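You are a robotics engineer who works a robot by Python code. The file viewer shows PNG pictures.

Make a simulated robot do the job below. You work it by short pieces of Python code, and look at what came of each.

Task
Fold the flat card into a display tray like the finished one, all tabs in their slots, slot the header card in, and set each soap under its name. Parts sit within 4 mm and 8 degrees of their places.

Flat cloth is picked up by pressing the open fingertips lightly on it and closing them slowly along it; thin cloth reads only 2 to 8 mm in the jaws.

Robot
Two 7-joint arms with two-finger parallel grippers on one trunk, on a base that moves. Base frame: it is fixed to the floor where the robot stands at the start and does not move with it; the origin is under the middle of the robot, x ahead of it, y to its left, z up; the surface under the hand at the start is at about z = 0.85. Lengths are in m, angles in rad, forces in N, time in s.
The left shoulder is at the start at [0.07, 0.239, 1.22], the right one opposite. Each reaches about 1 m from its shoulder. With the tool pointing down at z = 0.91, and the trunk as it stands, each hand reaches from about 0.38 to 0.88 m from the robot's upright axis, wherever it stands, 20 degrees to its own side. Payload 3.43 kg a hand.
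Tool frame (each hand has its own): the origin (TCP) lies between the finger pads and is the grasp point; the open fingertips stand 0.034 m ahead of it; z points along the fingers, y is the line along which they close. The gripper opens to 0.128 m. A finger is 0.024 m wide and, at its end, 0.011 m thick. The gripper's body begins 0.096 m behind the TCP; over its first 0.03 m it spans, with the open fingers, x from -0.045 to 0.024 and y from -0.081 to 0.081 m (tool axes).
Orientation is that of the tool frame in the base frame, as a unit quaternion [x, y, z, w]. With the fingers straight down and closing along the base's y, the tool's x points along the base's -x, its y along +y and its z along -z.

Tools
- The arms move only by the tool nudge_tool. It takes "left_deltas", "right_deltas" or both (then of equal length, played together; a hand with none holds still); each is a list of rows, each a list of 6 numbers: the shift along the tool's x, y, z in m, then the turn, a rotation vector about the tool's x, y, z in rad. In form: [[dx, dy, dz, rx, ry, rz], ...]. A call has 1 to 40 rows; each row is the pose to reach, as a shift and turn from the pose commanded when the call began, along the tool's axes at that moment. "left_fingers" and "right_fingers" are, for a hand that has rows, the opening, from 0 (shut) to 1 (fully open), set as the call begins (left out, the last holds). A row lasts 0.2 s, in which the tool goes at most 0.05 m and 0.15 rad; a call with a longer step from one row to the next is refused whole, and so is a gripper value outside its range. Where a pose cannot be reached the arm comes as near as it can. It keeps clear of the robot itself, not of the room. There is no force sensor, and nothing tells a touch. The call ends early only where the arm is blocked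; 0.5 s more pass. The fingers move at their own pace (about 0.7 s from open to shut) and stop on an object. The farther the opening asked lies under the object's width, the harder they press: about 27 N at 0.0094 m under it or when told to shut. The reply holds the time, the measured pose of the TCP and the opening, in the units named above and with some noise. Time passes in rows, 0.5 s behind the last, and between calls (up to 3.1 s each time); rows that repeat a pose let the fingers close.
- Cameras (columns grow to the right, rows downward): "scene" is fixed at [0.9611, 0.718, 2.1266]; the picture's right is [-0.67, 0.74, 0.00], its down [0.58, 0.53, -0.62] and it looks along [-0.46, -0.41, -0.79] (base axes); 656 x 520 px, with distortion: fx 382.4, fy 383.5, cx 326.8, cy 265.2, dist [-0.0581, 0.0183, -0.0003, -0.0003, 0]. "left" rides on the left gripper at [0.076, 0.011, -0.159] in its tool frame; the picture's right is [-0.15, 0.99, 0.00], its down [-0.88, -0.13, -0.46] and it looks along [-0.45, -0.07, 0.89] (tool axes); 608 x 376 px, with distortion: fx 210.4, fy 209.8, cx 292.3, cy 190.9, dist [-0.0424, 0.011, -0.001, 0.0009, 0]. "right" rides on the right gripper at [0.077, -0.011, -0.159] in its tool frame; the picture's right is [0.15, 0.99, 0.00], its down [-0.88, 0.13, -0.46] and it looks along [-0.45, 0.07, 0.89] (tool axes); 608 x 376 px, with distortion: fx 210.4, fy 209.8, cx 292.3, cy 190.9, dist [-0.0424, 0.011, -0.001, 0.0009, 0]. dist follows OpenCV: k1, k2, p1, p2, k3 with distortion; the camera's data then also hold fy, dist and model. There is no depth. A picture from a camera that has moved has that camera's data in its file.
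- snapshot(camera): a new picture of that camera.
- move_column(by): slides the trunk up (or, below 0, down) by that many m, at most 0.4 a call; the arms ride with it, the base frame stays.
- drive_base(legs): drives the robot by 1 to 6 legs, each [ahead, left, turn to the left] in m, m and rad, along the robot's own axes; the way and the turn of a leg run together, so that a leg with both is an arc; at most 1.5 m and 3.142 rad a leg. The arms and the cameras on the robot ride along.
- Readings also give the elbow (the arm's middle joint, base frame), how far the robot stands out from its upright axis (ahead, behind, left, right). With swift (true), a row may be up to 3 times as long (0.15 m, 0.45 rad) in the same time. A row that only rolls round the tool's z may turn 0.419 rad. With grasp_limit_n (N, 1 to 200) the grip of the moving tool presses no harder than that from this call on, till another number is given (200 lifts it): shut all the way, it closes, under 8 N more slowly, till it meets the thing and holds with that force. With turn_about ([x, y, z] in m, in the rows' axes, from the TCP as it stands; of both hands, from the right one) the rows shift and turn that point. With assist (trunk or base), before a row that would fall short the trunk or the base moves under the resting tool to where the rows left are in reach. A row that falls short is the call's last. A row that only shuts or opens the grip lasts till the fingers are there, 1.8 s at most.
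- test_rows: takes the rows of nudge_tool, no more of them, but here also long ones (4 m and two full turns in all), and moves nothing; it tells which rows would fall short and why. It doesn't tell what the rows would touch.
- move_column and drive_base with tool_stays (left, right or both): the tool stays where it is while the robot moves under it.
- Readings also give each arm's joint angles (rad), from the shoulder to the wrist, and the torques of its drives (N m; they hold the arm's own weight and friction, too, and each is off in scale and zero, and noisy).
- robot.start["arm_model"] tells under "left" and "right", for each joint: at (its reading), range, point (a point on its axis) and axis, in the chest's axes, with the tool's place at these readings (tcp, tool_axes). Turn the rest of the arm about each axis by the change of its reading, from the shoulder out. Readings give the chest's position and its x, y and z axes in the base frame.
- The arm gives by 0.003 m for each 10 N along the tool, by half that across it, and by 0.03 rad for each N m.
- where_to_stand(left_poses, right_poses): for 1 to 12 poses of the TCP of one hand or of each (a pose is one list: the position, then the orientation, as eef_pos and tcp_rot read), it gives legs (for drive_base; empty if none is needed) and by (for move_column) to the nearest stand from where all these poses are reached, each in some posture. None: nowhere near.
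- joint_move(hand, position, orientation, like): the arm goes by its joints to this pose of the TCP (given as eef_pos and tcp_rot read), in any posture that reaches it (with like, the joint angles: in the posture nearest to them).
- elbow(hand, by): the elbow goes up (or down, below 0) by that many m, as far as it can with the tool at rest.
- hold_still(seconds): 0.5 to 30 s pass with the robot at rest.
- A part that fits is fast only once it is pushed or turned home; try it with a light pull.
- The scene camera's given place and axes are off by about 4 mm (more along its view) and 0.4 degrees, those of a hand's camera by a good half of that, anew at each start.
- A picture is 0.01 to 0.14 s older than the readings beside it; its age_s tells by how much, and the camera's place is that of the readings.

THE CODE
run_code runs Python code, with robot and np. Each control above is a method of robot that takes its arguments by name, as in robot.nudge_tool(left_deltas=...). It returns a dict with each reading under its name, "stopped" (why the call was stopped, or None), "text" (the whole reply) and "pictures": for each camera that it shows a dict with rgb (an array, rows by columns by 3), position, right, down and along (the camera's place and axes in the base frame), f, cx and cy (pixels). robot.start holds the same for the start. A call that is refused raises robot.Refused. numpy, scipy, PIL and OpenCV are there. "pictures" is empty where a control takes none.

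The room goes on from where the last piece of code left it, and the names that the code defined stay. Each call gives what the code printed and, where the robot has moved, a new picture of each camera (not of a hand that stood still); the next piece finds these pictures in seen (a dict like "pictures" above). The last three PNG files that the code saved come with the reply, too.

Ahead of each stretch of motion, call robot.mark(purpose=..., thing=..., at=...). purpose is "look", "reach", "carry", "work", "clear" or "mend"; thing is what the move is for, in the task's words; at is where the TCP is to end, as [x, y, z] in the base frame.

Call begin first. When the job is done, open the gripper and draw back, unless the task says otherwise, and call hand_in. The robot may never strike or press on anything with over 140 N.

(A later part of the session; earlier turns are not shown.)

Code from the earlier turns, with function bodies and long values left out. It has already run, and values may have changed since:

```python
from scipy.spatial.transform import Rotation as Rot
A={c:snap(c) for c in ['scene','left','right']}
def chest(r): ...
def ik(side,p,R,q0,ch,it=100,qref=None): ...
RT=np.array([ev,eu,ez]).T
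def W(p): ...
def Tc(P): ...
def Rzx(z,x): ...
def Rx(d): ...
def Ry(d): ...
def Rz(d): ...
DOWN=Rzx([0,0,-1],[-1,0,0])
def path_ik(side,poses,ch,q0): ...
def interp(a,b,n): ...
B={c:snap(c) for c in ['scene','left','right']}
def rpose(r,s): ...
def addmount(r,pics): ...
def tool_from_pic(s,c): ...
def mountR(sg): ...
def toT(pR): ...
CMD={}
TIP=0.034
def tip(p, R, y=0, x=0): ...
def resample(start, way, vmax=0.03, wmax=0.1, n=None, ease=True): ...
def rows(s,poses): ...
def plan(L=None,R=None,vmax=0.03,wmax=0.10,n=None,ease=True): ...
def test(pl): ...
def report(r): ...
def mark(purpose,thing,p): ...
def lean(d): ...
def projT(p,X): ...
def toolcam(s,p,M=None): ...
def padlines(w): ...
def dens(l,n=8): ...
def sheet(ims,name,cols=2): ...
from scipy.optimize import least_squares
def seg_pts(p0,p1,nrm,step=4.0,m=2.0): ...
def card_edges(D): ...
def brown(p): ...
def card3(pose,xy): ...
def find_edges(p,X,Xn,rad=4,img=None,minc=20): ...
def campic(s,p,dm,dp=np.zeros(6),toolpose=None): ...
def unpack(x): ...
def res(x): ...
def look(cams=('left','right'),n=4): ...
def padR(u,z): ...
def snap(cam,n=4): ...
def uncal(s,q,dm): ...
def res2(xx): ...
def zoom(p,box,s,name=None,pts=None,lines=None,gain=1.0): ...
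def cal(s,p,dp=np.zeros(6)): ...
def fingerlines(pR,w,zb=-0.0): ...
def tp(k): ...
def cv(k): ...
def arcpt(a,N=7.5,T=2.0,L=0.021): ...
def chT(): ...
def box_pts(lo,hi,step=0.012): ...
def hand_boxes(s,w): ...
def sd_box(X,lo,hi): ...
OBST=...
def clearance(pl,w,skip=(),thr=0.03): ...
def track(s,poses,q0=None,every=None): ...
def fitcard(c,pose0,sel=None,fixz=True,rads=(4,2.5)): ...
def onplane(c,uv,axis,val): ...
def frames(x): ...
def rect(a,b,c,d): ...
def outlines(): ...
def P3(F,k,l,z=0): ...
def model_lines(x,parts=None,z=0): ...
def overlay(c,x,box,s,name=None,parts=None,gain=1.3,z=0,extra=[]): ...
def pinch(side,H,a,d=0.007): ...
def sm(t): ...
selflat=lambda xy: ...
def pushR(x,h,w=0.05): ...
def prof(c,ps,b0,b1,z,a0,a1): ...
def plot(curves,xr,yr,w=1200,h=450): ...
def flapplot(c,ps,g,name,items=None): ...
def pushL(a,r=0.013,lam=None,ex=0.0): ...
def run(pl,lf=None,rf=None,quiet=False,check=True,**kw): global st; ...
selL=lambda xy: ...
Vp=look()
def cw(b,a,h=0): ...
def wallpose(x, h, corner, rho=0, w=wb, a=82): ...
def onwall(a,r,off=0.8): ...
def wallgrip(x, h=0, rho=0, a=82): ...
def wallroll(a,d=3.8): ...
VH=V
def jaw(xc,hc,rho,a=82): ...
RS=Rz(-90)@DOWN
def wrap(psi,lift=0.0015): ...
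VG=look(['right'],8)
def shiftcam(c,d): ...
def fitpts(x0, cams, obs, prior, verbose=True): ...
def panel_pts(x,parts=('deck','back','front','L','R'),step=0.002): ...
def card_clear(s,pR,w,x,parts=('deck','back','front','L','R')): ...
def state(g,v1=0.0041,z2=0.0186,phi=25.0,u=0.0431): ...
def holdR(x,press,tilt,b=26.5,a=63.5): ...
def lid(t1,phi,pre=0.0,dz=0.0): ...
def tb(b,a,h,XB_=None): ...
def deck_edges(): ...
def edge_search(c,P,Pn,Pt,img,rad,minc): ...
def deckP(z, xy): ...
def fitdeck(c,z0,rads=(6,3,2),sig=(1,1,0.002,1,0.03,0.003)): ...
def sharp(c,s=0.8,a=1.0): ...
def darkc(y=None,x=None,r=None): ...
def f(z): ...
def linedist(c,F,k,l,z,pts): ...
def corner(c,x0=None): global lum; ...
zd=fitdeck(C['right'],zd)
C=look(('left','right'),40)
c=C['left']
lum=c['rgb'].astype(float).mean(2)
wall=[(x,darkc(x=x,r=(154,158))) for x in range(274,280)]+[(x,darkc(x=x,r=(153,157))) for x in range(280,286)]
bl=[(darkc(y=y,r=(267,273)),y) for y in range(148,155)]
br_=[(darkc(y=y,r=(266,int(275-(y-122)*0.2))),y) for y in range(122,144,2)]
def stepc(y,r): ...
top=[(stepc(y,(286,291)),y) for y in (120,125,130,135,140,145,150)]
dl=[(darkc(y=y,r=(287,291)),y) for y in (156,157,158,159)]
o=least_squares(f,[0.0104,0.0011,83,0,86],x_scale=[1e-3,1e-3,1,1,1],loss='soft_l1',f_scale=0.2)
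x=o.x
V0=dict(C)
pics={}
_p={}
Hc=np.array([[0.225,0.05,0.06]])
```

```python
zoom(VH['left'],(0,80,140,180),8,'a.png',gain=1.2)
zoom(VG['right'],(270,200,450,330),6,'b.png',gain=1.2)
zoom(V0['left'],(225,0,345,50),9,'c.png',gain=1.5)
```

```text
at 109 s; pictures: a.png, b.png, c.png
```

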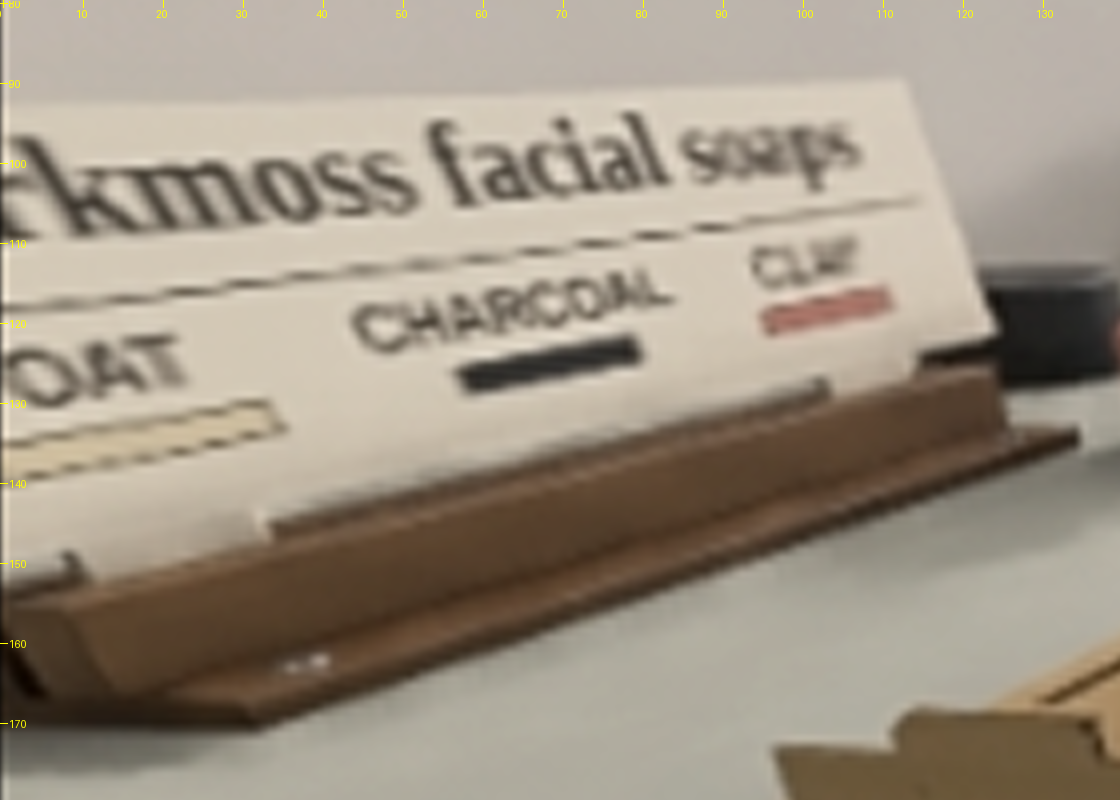

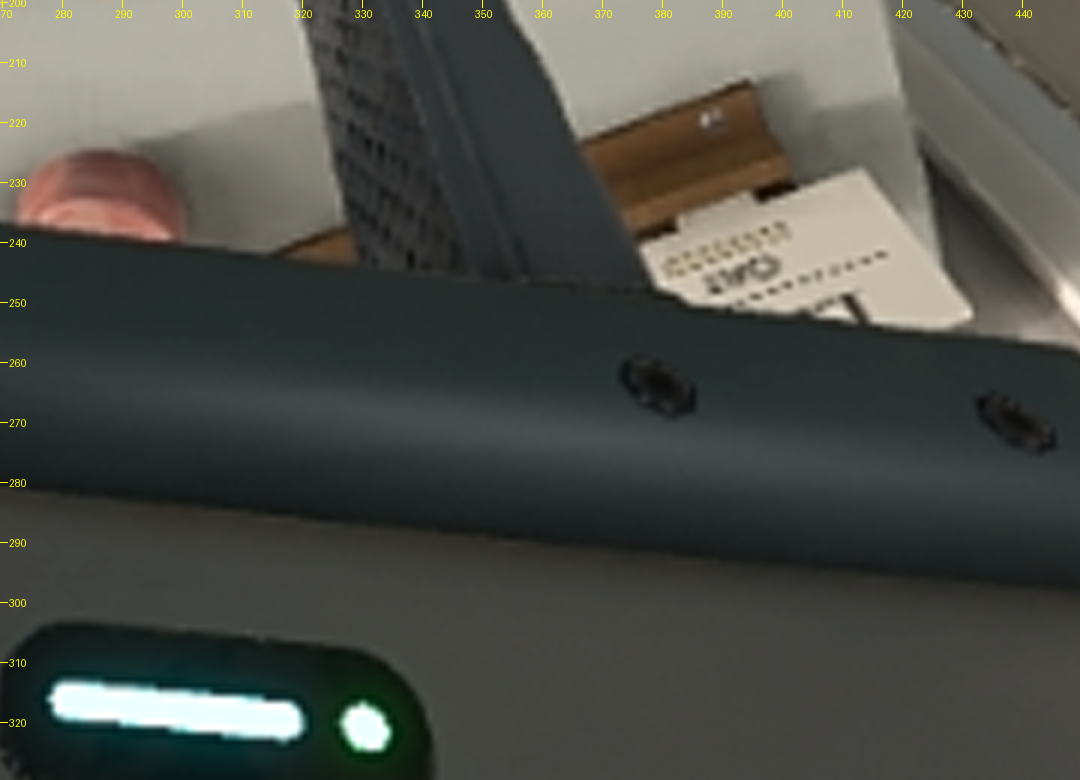

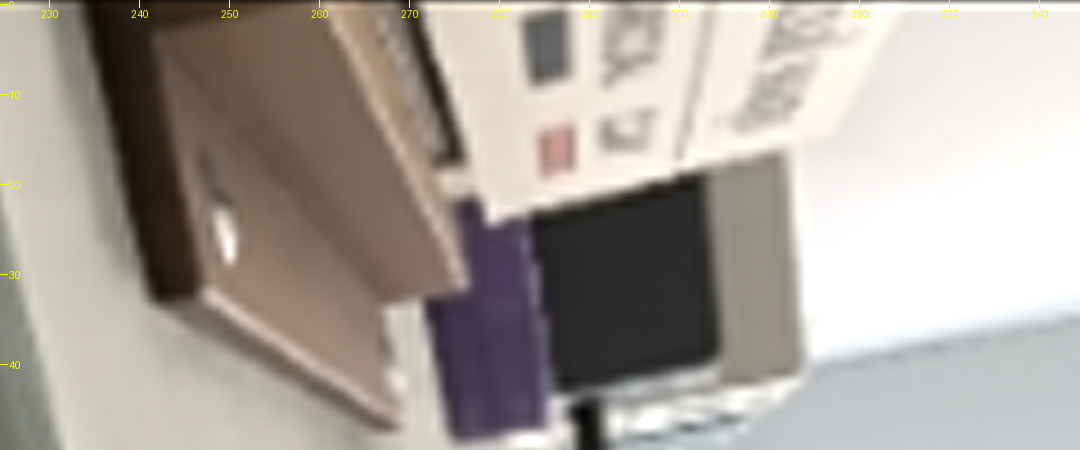

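```python
zoom(Vp['left'],(90,200,330,376),5,'a.png',gain=1.2)
zoom(B['left'],(120,190,280,300),7,'b.png',gain=1.2)
zoom(A['left'],(220,230,350,330),8,'c.png',gain=1.2)
```

```text
at 109 s; pictures: a.png, b.png, c.png
```

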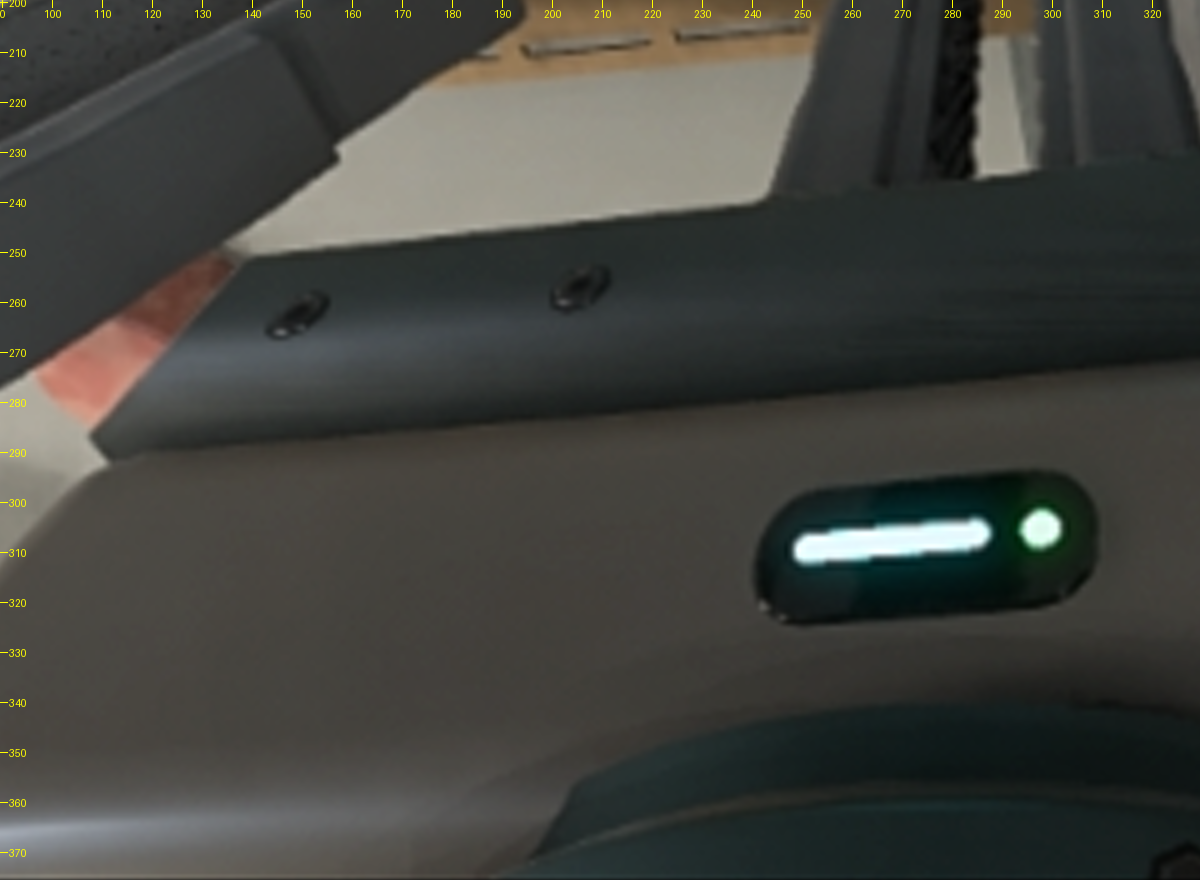

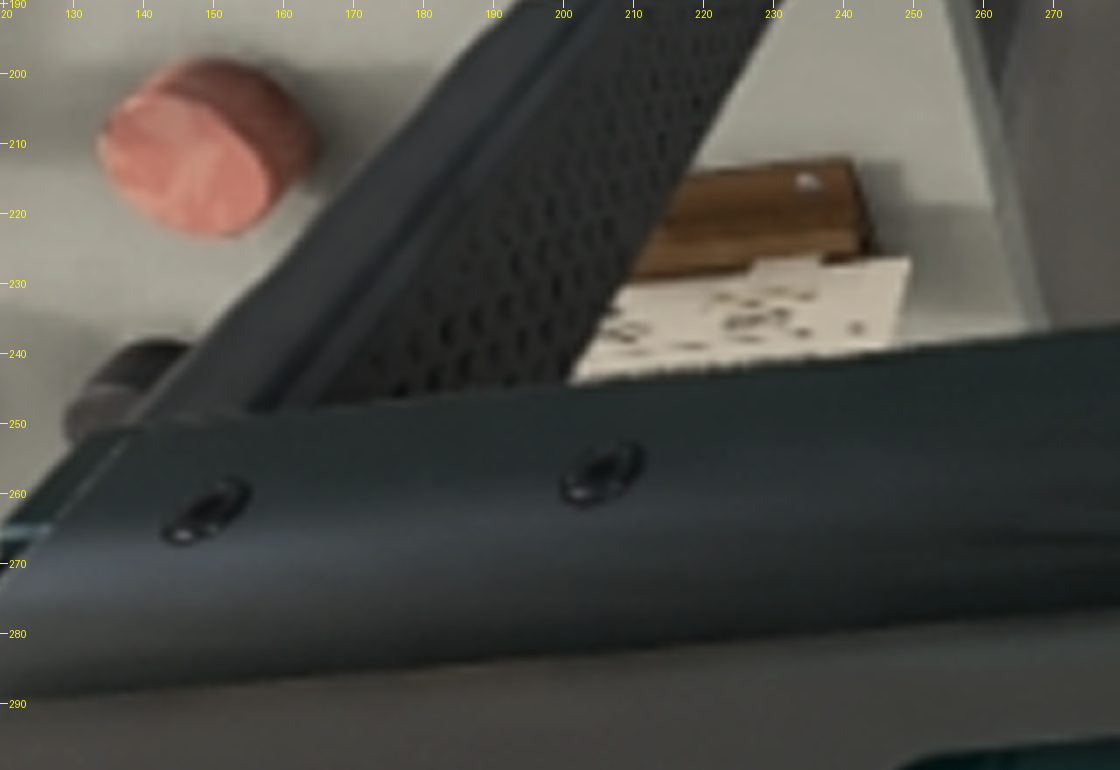

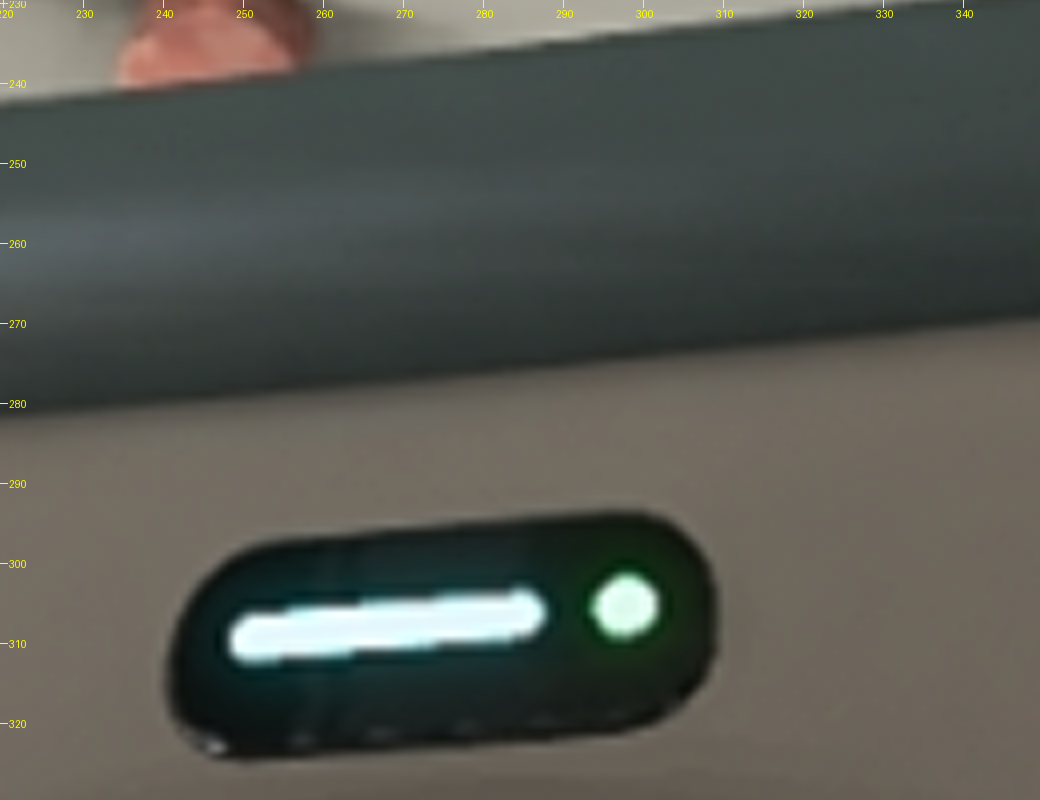

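```python
def hframe(z): # z=[v,u,z,yaw,lean back,roll] deg ; header axes: x=back normal,y=left,z=up ; origin: shoulder centre, mid-plane
    return np.array(z[:3]),Rz(z[3])@Ry(z[4])@Rx(z[5])
def HP(z,ah,x=0):
    p,R=hframe(z); ah=np.atleast_2d(np.array(ah,float)); return p+np.c_[np.full(len(ah),x),ah]/1000@R.T
def hpts(g):
    Wh,Hh,ti,to,b0,b1,bw,bc,lh,la=g
    d={'BR':(-Wh,0),'TR':(-Wh,Hh),'BL':(Wh,0),'TL':(Wh,Hh),'Ro':(-to,0),'Ri':(-ti,0),'Li':(ti,0),'Lo':(to,0),'ln':(-la,lh)}
    for n,cc in (('cl',-bc),('ch',0),('oa',bc)):
        d[n+'TR']=(cc-bw,b1); d[n+'BR']=(cc-bw,b0); d[n+'TL']=(cc+bw,b1); d[n+'BL']=(cc+bw,b0)
    return d
cams=[V0['right'],VH['left'],V0['left'],VG['right']]
HO=[{'BR':(432.1,242.6),'Ro':(445.1,219.6),'Ri':(458.9,200.4),'Li':(537.9,71.4),'Lo':(564.6,30.1),'clTR':(455.6,230.9),'clBR':(450.9,227.9),'clTL':(475.9,199.1),'clBL':(471.4,196.9),
'chTR':(496.1,170.4),'chBR':(489.9,167.9),'chTL':(523.6,127.4),'chBL':(516.9,125.9),'oaTR':(552.4,84.9),'oaBR':(543.9,84.4),'oaTL':(600.4,17.6),'oaBL':(588.4,21.6),'ln':(456.4,258.1)},
{'TR':(112.7,89.3),'BR':(124.4,121.4),'Ro':(114.1,123.8),'Ri':(102.8,126.6),'Li':(33.1,145.1),'Lo':(8.9,148.4),'clTR':(110.6,115.3),'clBR':(111.4,118.2),'clTL':(94.4,118.3),'clBL':(95.4,121.7),
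'chTR':(79.1,121.3),'chBR':(80.2,124.7),'chTL':(56.4,125.6),'chBL':(57.9,129.1),'oaTR':(33.4,129.4),'oaBR':(35.3,133.6),'ln':(114.8,104.4)},
{'BR':(278.7,24.7),'TR':(317.7,14.1),'ln':(299.9,17.3),'Ro':(277.9,21.2)},
{'BL':(413.8,227.4),'TL':(431.8,252.2),'Lo':(395.8,233.4),'Li':(382.9,237.8)}]
def fh(x):
    z=x[:6]; d=hpts(x[6:16]); r=[]
    for i,(c,ob) in enumerate(zip(cams,HO)):
        cc=shiftcam(c,x[16+6*i:22+6*i])
        r.append(((projT(cc,HP(z,[d[k] for k in ob],-0.8))-np.array(list(ob.values())))/0.4).ravel())
    return np.r_[np.concatenate(r),x[16:]/np.tile([0.0008]*3+[0.002]*3,4)]
o=least_squares(fh,np.r_[0.22,0.05,0.028,0,5,0,113,70,58,82,8,13,20,66,32,100,np.zeros(24)],x_scale='jac',loss='soft_l1',f_scale=1.5)
print(o.x[:16]); print(np.sqrt(np.diag(np.linalg.inv(o.jac.T@o.jac)))[:16]); print((o.fun*0.4).round(1))
ZH=o.x[:6].copy(); GH=o.x[6:16].copy()
```

```text
[  0.2236   0.0537   0.0232  -1.0515   3.2929  -0.0499 113.4602  59.2779  57.3503  82.3692  10.2009  15.4438  18.2606  66.3451  32.2519 104.7741]
[0.0008 0.0008 0.0007 0.2017 0.4804 0.1608 0.641  0.5353 0.324  0.3703 0.2122 0.2199 0.1115 0.3014 0.4072 0.6597]
[-0.4 -0.1  0.7  0.5 -0.6 -0.5 -0.3 -0.2 -0.2 -0.  -0.4  0.1  0.6 -0.1  0.1  0.7  0.1  0.1 -0.5 -0.3  0.3 -0.1  0.3 -0.3  0.2 -0.1  0.  -0.1  0.1  0.4  0.1  0.7 -0.2 -0.4  0.2  0.1 -0.3 -0.2  0.1  0.  -1.   0.4 -0.
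  0.1 -0.5 -2.  -0.2 -0.   0.   0.1  0.4  0.2  0.2  0.1  0.5 -0.1 -0.  -0.   0.5  0.  -0.2 -0.2  0.3  0.1 -0.3  0.1  0.3 -0.   0.1  0.4  0.3 -0.1 -0.3 -0.   0.   0.5 -0.  -0.2 -0.7  0.1  0.4 -0.3  0.3  0.  -0.2  0.3
  0.1  0.  -0.1 -0.4  0.1  0.2 -0.   0.1  0.1  0.5 -0.  -0.1 -0.1 -0.1 -0.   0.  -0.  -0.2  0.1 -0.1  0.1 -0.1 -0.1 -0. ]
at 109 s; pictures: none, as the robot has not moved
```

```python
OBST['header']=([0.220,-0.061,0],[0.231,0.168,0.084]); OBST['holder']=([0.188,-0.05,0],[0.26,0.148,0.021])
OBST['tray']=([0.007,-0.075,0],[0.107,0.154,0.022])
RH=Rz(ZH[3])@Ry(ZH[4])@RS
pre=tip(HP(ZH,(0,GH[1]+14))[0],RH); gr=tip(HP(ZH,(0,GH[1]-27))[0],RH)
p0,R0=CMD['right']; l0,RL=CMD['left']
Rw=[(p0+[0,0,0.025],R0),(p0+[0.008,0.003,0.055],R0),(np.array([0.11,0.02,0.128]),R0),(np.array([0.17,0.04,0.140]),RH),pre]
d=-RL[:,2]
Lw=[(l0+d*0.02+[0,0,-0.0005],RL),(l0+d*0.04+[0,0,0.012],RL),(l0+d*0.065+[0,0,0.04],RL)]
pl=plan(L=Lw,R=Rw,vmax=0.035)
print(len(pl['right']),pre[0],gr[0]); clearance(pl,{'left':0.007,'right':0.096},thr=0.015)
print([np.round(p[0]*1000,1) for p in pl['right'][:4]]); test(pl)
```

```text
10 [0.2298 0.0537 0.1303] [0.2274 0.0537 0.0894]
  clear ('right', 'tip', 'tray') -4.8 row 0
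  clear ('left', 'tip', 'tray') -2.9 row 0
  clear ('left', 'fin', 'table') -2.5 row 0
  clear ('left', 'tip', 'table') 4.2 row 2
  clear ('right', 'tip', 'table') 12.9 row 0
  clear ('right', 'tip', 'clay') 13.2 row 1
[array([54.3, -5. , 47.2]), array([55.7, -4.5, 69.9]), array([66.1, -0.2, 97.2]), array([ 89.6,  10.6, 113.7])]
right hand would fall short: row 9, 10 (row 9: the arm is stretched; short by 0.018 m and 0.0 rad; no clear posture reaches the last pose from here; it does with the base 0.1 m ahead and 0.0 to the left; it does with the tool turned by [0.192, -0.489, -0.017] rad about the base axes; with assist the robot looks for a place from which the rows are in reach)
at 109 s; pictures: scene
```

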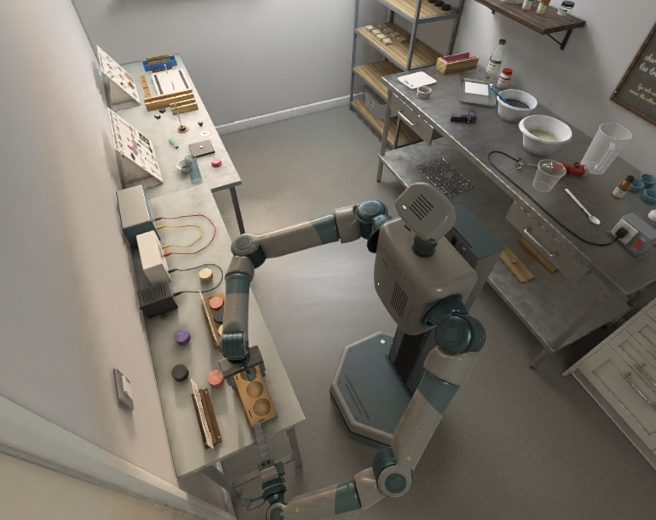

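```python
DV=0.08
pre=tip(HP(ZH,(0,GH[1]+22))[0],RH)
Rw=[(p0+[0,0,0.025],R0),(p0+[0.006,0.004,0.055],R0),(np.array([0.10,0.025,0.125]),RH),(pre[0]-[DV,0,0],RH)]
Lw=[(l0+d*0.018+[0,0,-0.0005],RL),(l0+d*0.035+[-0.015,0,0.012],RL),(np.array([0.0,0.232,0.06]),RL),(np.array([-0.06,0.235,0.078]),RL)]
pl=plan(L=Lw,R=Rw,vmax=0.035)
print(len(pl['right'])); clearance(pl,{'left':0.007,'right':0.096},thr=0.012)
print([np.round(p[0]*1000,1) for p in pl['right'][:4]]); print([np.round(p[0]*1000,1) for p in pl['left'][:4]]); test(pl)
qs=lambda P:[float(x) for x in np.r_[W(P[0]),Rot.from_matrix(RT@P[1]).as_quat()]]
print(RT)
print(robot.where_to_stand(right_poses=[qs(pre),qs(gr),qs(tip([0.26,-0.13,0.008],DOWN)),qs(tip([0.065,-0.51,0.008],DOWN)),qs(tip([0.045,0.106,0.022],RS))])['text'])
```

```text
8
  clear ('right', 'tip', 'tray') -4.8 row 0
  clear ('left', 'fin', 'table') -0.9 row 0
  clear ('left', 'tip', 'tray') 3.5 row 0
  clear ('left', 'tip', 'table') 4.3 row 0
[array([54.3, -5. , 47.9]), array([55.7, -4.1, 71.5]), array([62.5,  0.4, 96.2]), array([ 81.4,  12.8, 110.7])]
[array([ 83.5, 192.5,  19.3]), array([ 75.5, 212.6,  27.2]), array([ 52.6, 221.9,  38.9]), array([ 26.4, 226.9,  49.4])]
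every row is in reach
[[ 0.9272  0.3746  0.    ]
 [-0.3746  0.9272  0.    ]
 [ 0.      0.      1.    ]]
legs: [[0.225, 0.0, 0.0]]
by: 0.0
at 109 s; pictures: scene
```

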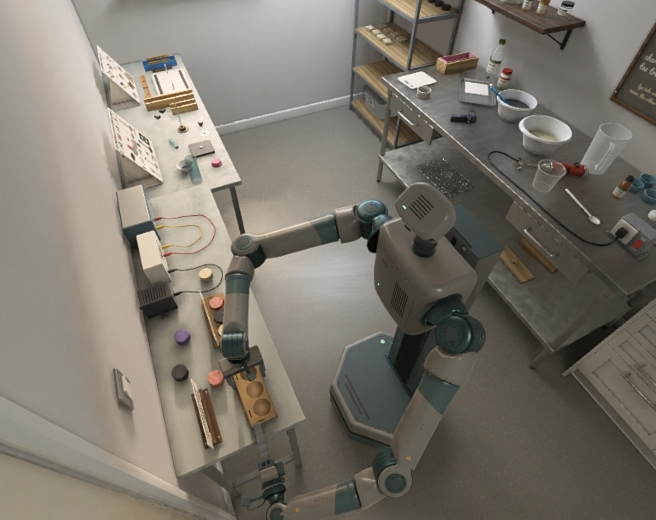

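```python
poses={'pre':pre,'gr':gr,'charD':tip([0.26,-0.13,0.008],DOWN),'charRS':tip([0.26,-0.13,0.008],RS),'charRSup':tip([0.26,-0.13,0.10],RS),'oat':tip([0.065,-0.51,0.008],DOWN),'oatRS':tip([0.065,-0.51,0.008],RS),'hole':tip([0.045,0.106,0.022],RS),'holeD':tip([0.045,0.106,0.022],DOWN)}
for k,P in poses.items():
    out=[]
    for dv in (0.08,0.12,0.16):
        t=robot.test_rows(right_deltas=rows('right',[(p0+[0,0,0.09],R0),(P[0]-[dv,0,0],P[1])]))['text']
        out.append('ok' if 'every row' in t else t[28:100])
    print(k,robot.where_to_stand(right_poses=[qs(P)])['text'].replace('\n',' '),out)
sc=snap('scene',4)
cir=[np.c_[-0.576+r*np.cos(np.linspace(0,2*np.pi,40))+0.0195,0.043+r*np.sin(np.linspace(0,2*np.pi,40)),np.full(40,z)] for r,z in ((0.3,-0.7),(0.35,-0.7))]
zoom(sc,(150,280,480,520),3,'a.png',lines=[projT(sc,l) for l in cir]+[projT(sc,np.array([[-0.071+0.0195,u,-0.85] for u in np.linspace(-0.8,0.196,10)]))],gain=1.3)
```

```text
pre legs: [[0.15, 0.15, 0.0]] by: 0.0 ['ok', 'ok', 'ok']
gr legs: [[0.15, 0.15, 0.0]] by: 0.0 ['ok', 'ok', 'ok']
charD legs: [[0.225, 0.0, 0.0]] by: 0.0 ['ok', 'ok', 'ok']
charRS legs: [[0.225, 0.0, 0.0]] by: 0.0 ['ok', 'ok', 'ok']
charRSup legs: [[0.15, 0.075, 0.0]] by: 0.0 ['ok', 'ok', 'ok']
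oat legs: [[0.075, 0.0, 0.0]] by: 0.0 ['ok', 'ok', 'ok']
oatRS legs: [[0.075, 0.0, 0.0]] by: 0.0 ['ok', 'ok', 'ok']
hole legs: [[0.0, 0.075, 0.0]] by: 0.0 ['ok', 'ok', 'ok']
holeD legs: [[0.0, 0.075, 0.0]] by: 0.0 ['ok', 'ok', 'ok']
at 109 s; pictures: scene, a.png
```

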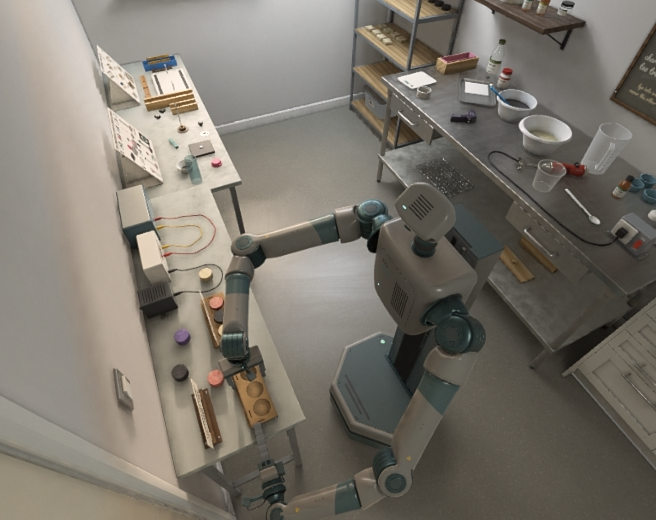

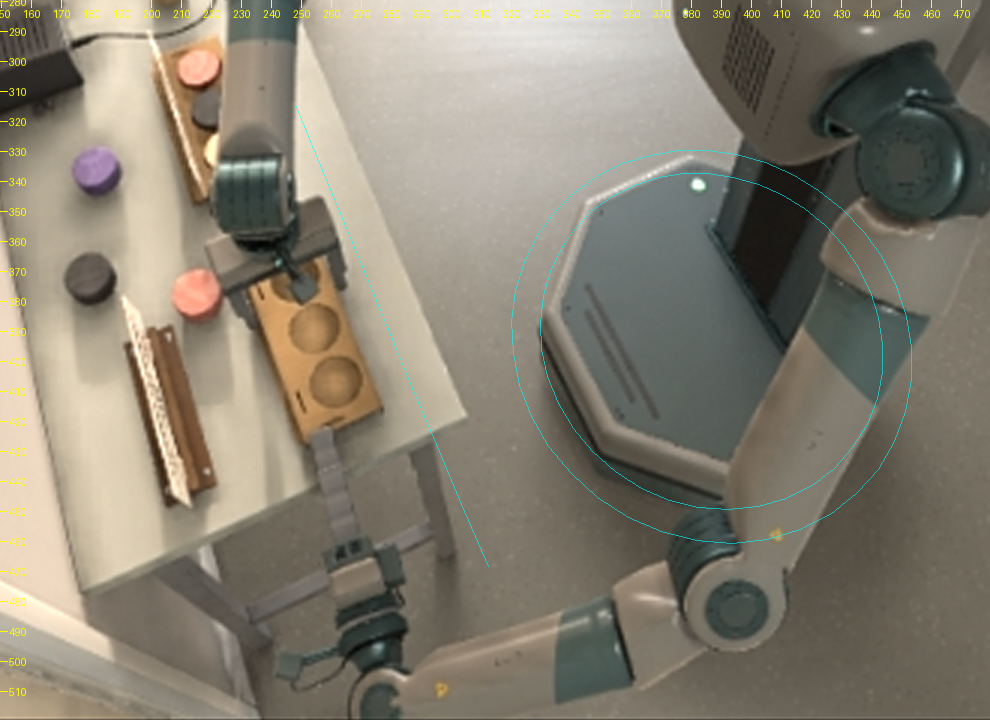

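```python
DV=0.10
Rw=[(p0+[0,0,0.025],R0),(p0+[0.005,0.004,0.055],R0),(np.array([0.09,0.025,0.122]),RH),(pre[0]-[DV,0,0],RH)]
Lw=[(l0+d*0.018+[0,0,-0.0005],RL),(l0+d*0.035+[-0.012,0,0.010],RL),(np.array([0.0,0.232,0.06]),RL),(np.array([0.02-DV,0.235,0.078]),RL)]
pl=plan(L=Lw,R=Rw,vmax=0.032)
print([np.round(p[0]*1000,1) for p in pl['left'][:4]])
mark('clear','the folded tray',Rw[-1][0])
run(pl,lf=0.007)
C=look(('left','right'),8); V5=C
zd=fitdeck(C['right'],zd)
```

```text
[array([ 83.4, 191.4,  19.3]), array([ 78.3, 211.4,  25.1]), array([ 56.7, 221.6,  36.6]), array([ 30.9, 226.3,  47.3])]
left tcp [-81.3 234.   77.2] tip [-84.5 200.1  77.1] err [-1.3 -1.  -0.8] [0.1 0.  0.1] w 0.0062
    q [0.398, 0.881, -0.634, 1.679, -0.623, 1.187, -0.061] tau [16.89, 11.68, 9.16, 6.01, 1.33, -0.11, -0.17] elb [-0.37  0.6   0.12]
right tcp [130.8  53.2 138.1] tip [128.9  53.1 104.2] err [ 0.6 -0.5 -0.2] [-0.2 -0.   0.1] w 0.0953
    q [1.538, 0.091, -1.475, 1.056, -1.6, 1.665, -0.593] tau [31.03, -0.58, 8.92, 0.71, -0.15, 0.13, 0.04] elb [-0.08 -0.2   0.36]
stopped None clock 111.0 chest [-0.5746  0.0436  0.3693]
deck 11 [ 3.7 50.9 20.3] [-13.56   0.62   0.12] 0.25
at 111 s; pictures: scene, right, left
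```

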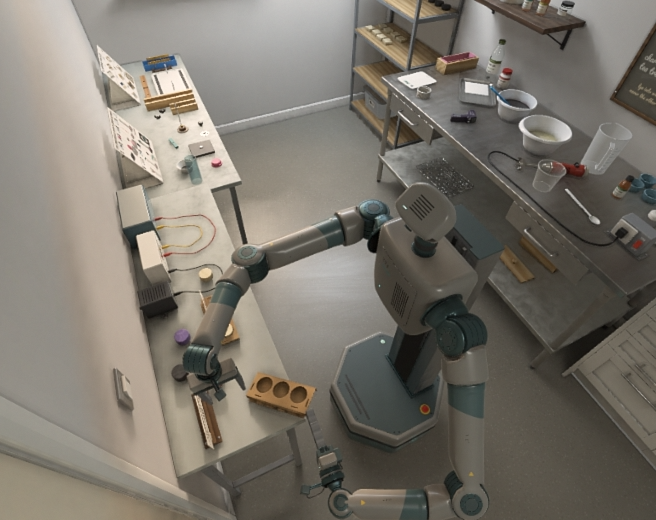

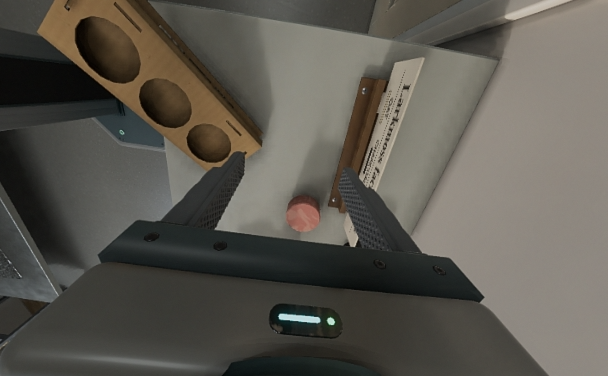

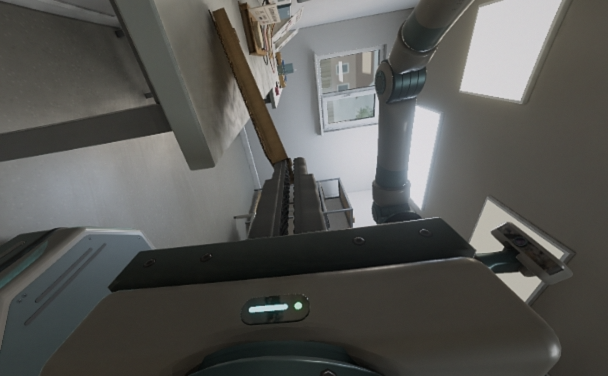

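```python
C=look(('left','right'),24); V5=C; sc=snap('scene',8)
zoom(C['left'],(245,120,325,210),11,'a.png',gain=1.8)
zoom(C['right'],(20,0,290,190),4.5,'b.png',gain=1.4)
zoom(sc,(230,355,350,460),9,'c.png',gain=1.2)
```

```text
at 111 s; pictures: a.png, b.png, c.png
```

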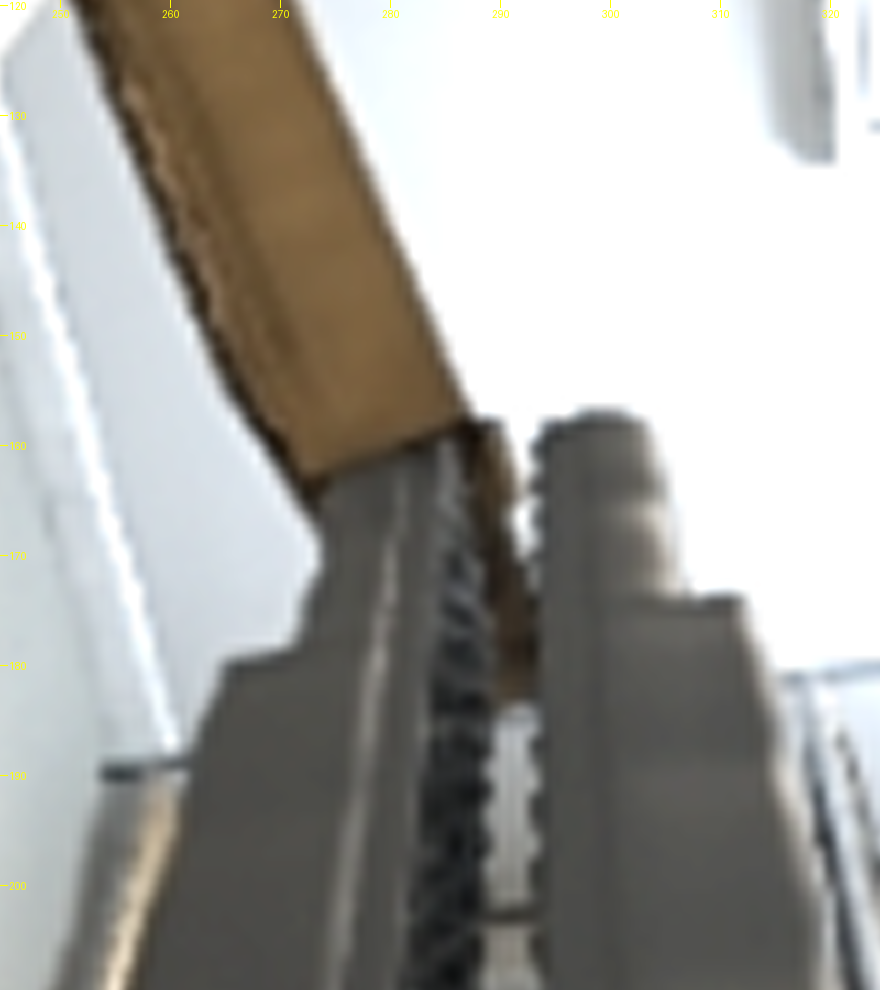

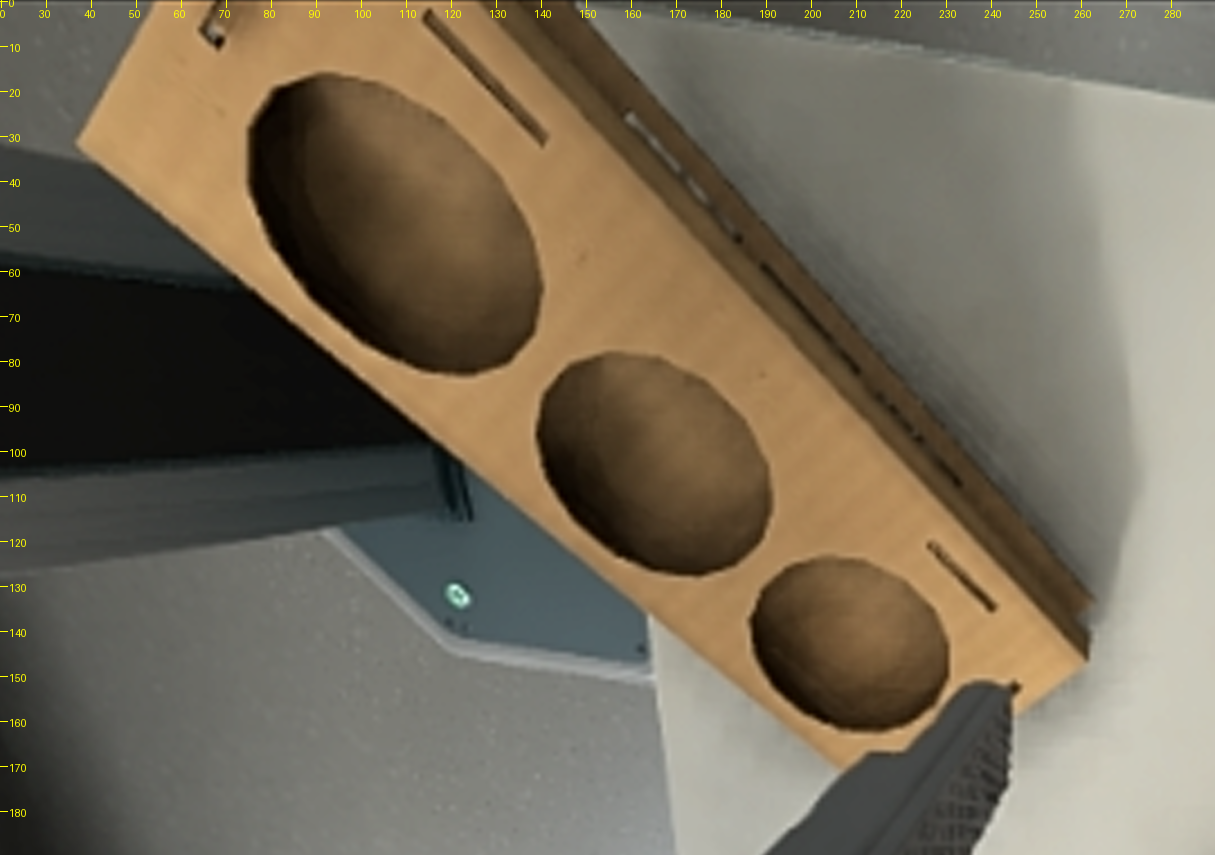

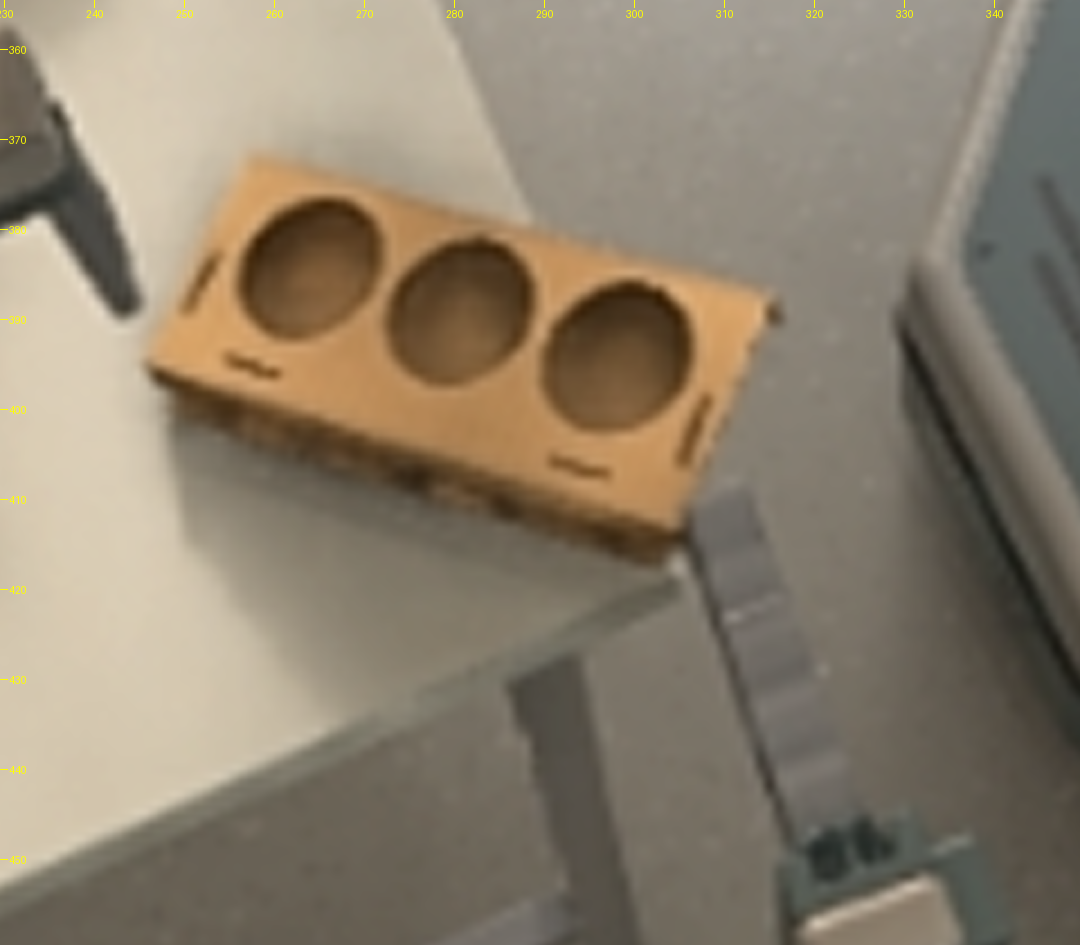

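```python
obs=[(0,'deck',(0.6,113.2),-0.8,(36.5,32.1)),(0,'deck',(-89,-113.2),-0.8,(261.4,146.3)),(0,'deck',(-77.6,83),-0.8,(114.5,2.5)),(0,'deck',(-77.6,57),-0.8,(140.9,30.9)),
(0,'deck',(-77.6,-57),-0.8,(226.3,120.7)),(0,'deck',(-77.6,-83),-0.8,(240.3,134.9)),(0,'base',(95.8,-104.9),0.8,(263.4,134.5)),(0,'deck',(-39,105.1),-0.8,(66.7,9.2)),
(1,'deck',(-89,113.2),-0.8,(287.2,157.6)),(1,'base',(95.8,104.9),-0.8,(265,155.5))]
x0=np.r_[-0.07,0.05,0.03,0.25,0,0.7,85.6,94.4,89.4,90,88]
Xm,cc=fitpts(x0,[C['right'],C['left']],obs,[1,1,1,1,1,1,2,2,2,1,1])
F=frames(Xm)
print('base corners',P3(F,'base',[(0,104.9),(95.8,104.9),(95.8,-104.9),(0,-104.9)],-0.8).round(4))
print('deck corners',P3(F,'deck',[(0,113.2),(-88.3,113.2),(-88.3,-113.2),(0,-113.2)]).round(4))
print('com',P3(F,'base',[(45,0)],8), 'euler zyx',Rot.from_rotvec(Xm[3:6]).as_euler('ZYX',degrees=True))
pL,RLa=C['left']['tool']
for sx in (-1,1):
    for y in (0.0031,0.0141):
        q=pL+RLa@[sx*0.012,-y,TIP]; print('lower finger corner',q.round(4),'in tray',((q-F['base'][0])@F['base'][1]*1000).round(1))
overlay(C['right'],Xm,(20,0,290,190),4.5,'b.png')
overlay(C['left'],Xm,(195,0,325,210),5,'a.png',gain=1.6)
```

```text
x [-0.0615  0.0679  0.0303  0.2362  0.1044  0.7561 86.2965 94.1881 89.4    90.     88.    ] 
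sd [0.0011 0.0012 0.0017 0.0139 0.0118 0.0056 1.3261 1.3647 2.     1.     1.    ] 
res [ 0.1 -0.2  0.7  0.3 -0.2  0.3  0.2  0.1 -0.2 -0.6  0.3  0.4 -0.6 -0.5 -0.4 -0.  -0.1  0.5 -0.1 -0.8]
base corners [[-0.1316  0.1418  0.0557]
 [-0.0622  0.2079  0.0549]
 [ 0.0776  0.0605  0.0026]
 [ 0.0083 -0.0056  0.0034]]
deck corners [[-0.1347  0.1437  0.0755]
 [-0.0709  0.2047  0.074 ]
 [ 0.08    0.0456  0.0175]
 [ 0.0162 -0.0154  0.019 ]]
com [[-0.0275  0.0976  0.0377]] euler zyx [43.6233  0.5143 14.4344]
lower finger corner [-0.0964  0.2025  0.0741] in tray [ 67.2 128.6  12.7]
lower finger corner [-0.0963  0.2025  0.0631] in tray [ 67.4 125.8   2. ]
lower finger corner [-0.0725  0.2002  0.0743] in tray [ 82.9 111.2  17.5]
lower finger corner [-0.0724  0.2002  0.0633] in tray [ 83.1 108.4   6.9]
at 111 s; pictures: b.png, a.png
```

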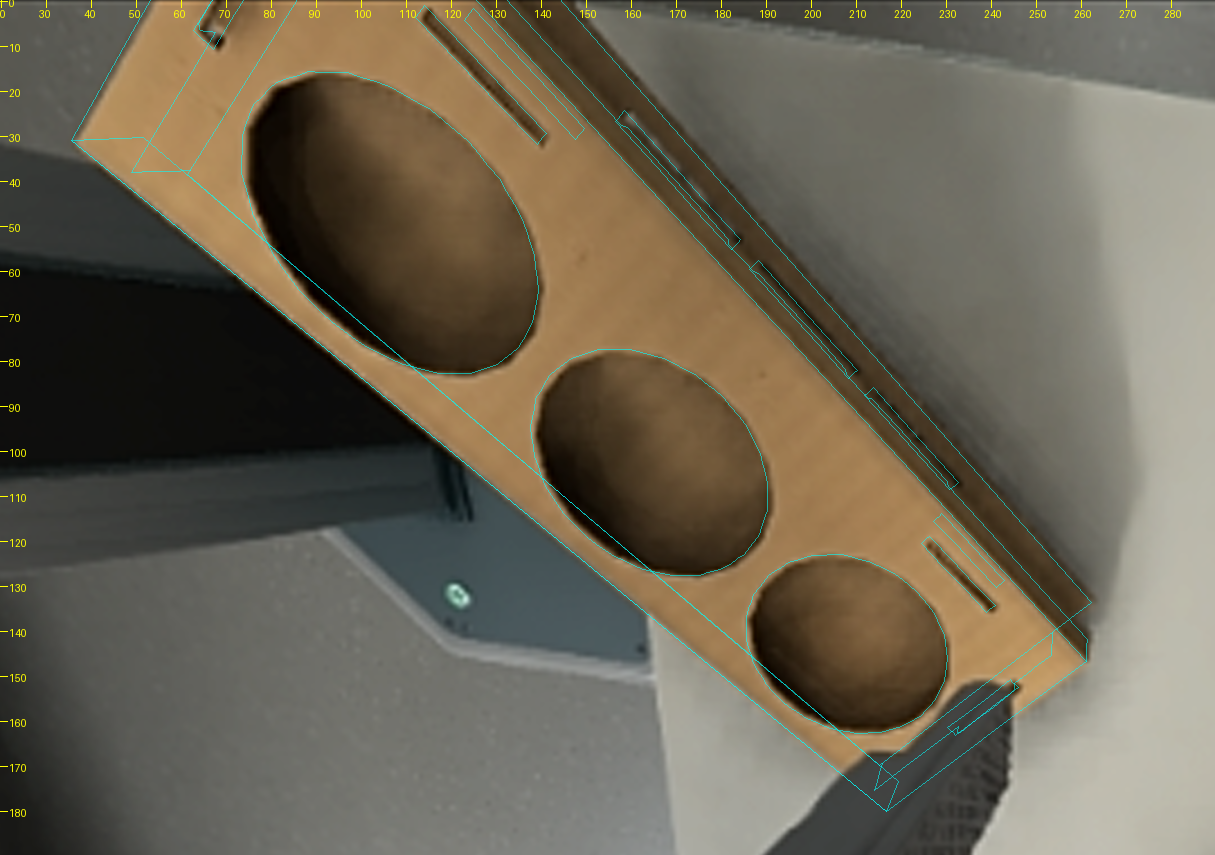

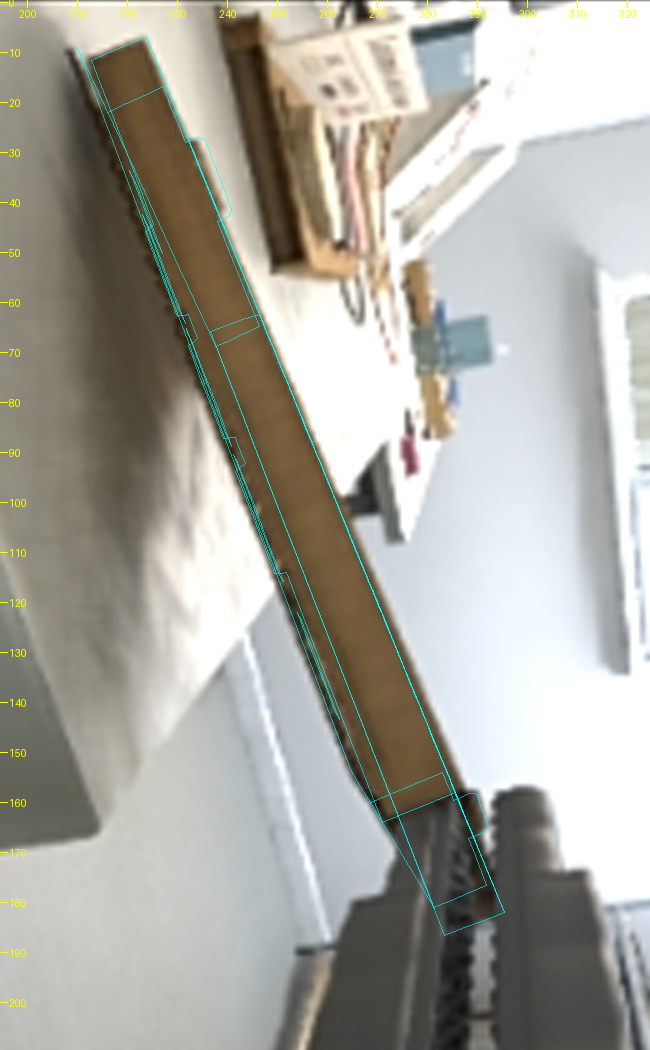

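```python
pT,RTr=F['base']
def tg(pT,RTr,b=43.0,a=-30,h=5.0): return tip(pT+RTr@np.array([b,a,h])/1000,RTr@RS)
preg=tg(pT,RTr,h=36)
p0,R0=CMD['right']
mid=tg(pT,RTr,h=60); mid=(mid[0]*0.6+p0*0.4+[0,0,0.01],Rot.from_rotvec(Rot.from_matrix(mid[1]@R0.T).as_rotvec()*0.7).as_matrix()@R0)
pl=plan(R=[mid,preg],vmax=0.03,wmax=0.12)
print(len(pl['right']))
OBST.pop('tray',None)
clearance(pl,{'left':0.007,'right':0.118},thr=0.03)
# finger tips above the tilted deck along the way
for P in pl['right']:
    pts=np.array([P[0]+P[1]@[sx*0.012,sy*y,TIP] for sx in(-1,1) for sy in(-1,1) for y in(0.048,0.07)])
    print(((pts-pT)@RTr*1000)[:,2].min().round(1),end=' ')
test(pl)
mark('mend','the folded tray',preg[0])
run(pl,rf=0.118)
C=look(('left','right'),8)
overlay(C['right'],Xm,(180,0,430,270),4,'b.png')
```

```text
10
  clear ('right', 'tip', 'header') 29.9 row 0
96.7 95.3 93.4 91.5 89.4 87.2 74.4 55.3 40.8 36.0 every row is in reach
left tcp [-81.4 234.7  76.1] tip [-84.7 200.8  76. ] err [-1.4 -0.3 -1.9] [ 0.2 -0.   0. ] w 0.0062
    q [0.398, 0.881, -0.634, 1.677, -0.621, 1.19, -0.063] tau [17.0, 12.88, 9.86, 6.1, 1.33, -0.28, -0.02] elb [-0.37  0.6   0.12]
right tcp [ 1.7 64.9 90.5] tip [-4.2 70.7 57.5] err [-0.4  0.5  0.2] [-0.2 -0.2 -0.1] w 0.1174
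    q [1.381, 0.281, -1.415, 1.562, -1.538, 1.555, -1.065] tau [27.9, -0.57, 11.49, 1.14, 0.26, 0.03, -0.09] elb [-0.09 -0.29  0.29]
stopped None clock 113.6 chest [-0.575   0.0435  0.3693]
at 114 s; pictures: scene, right, b.png
```

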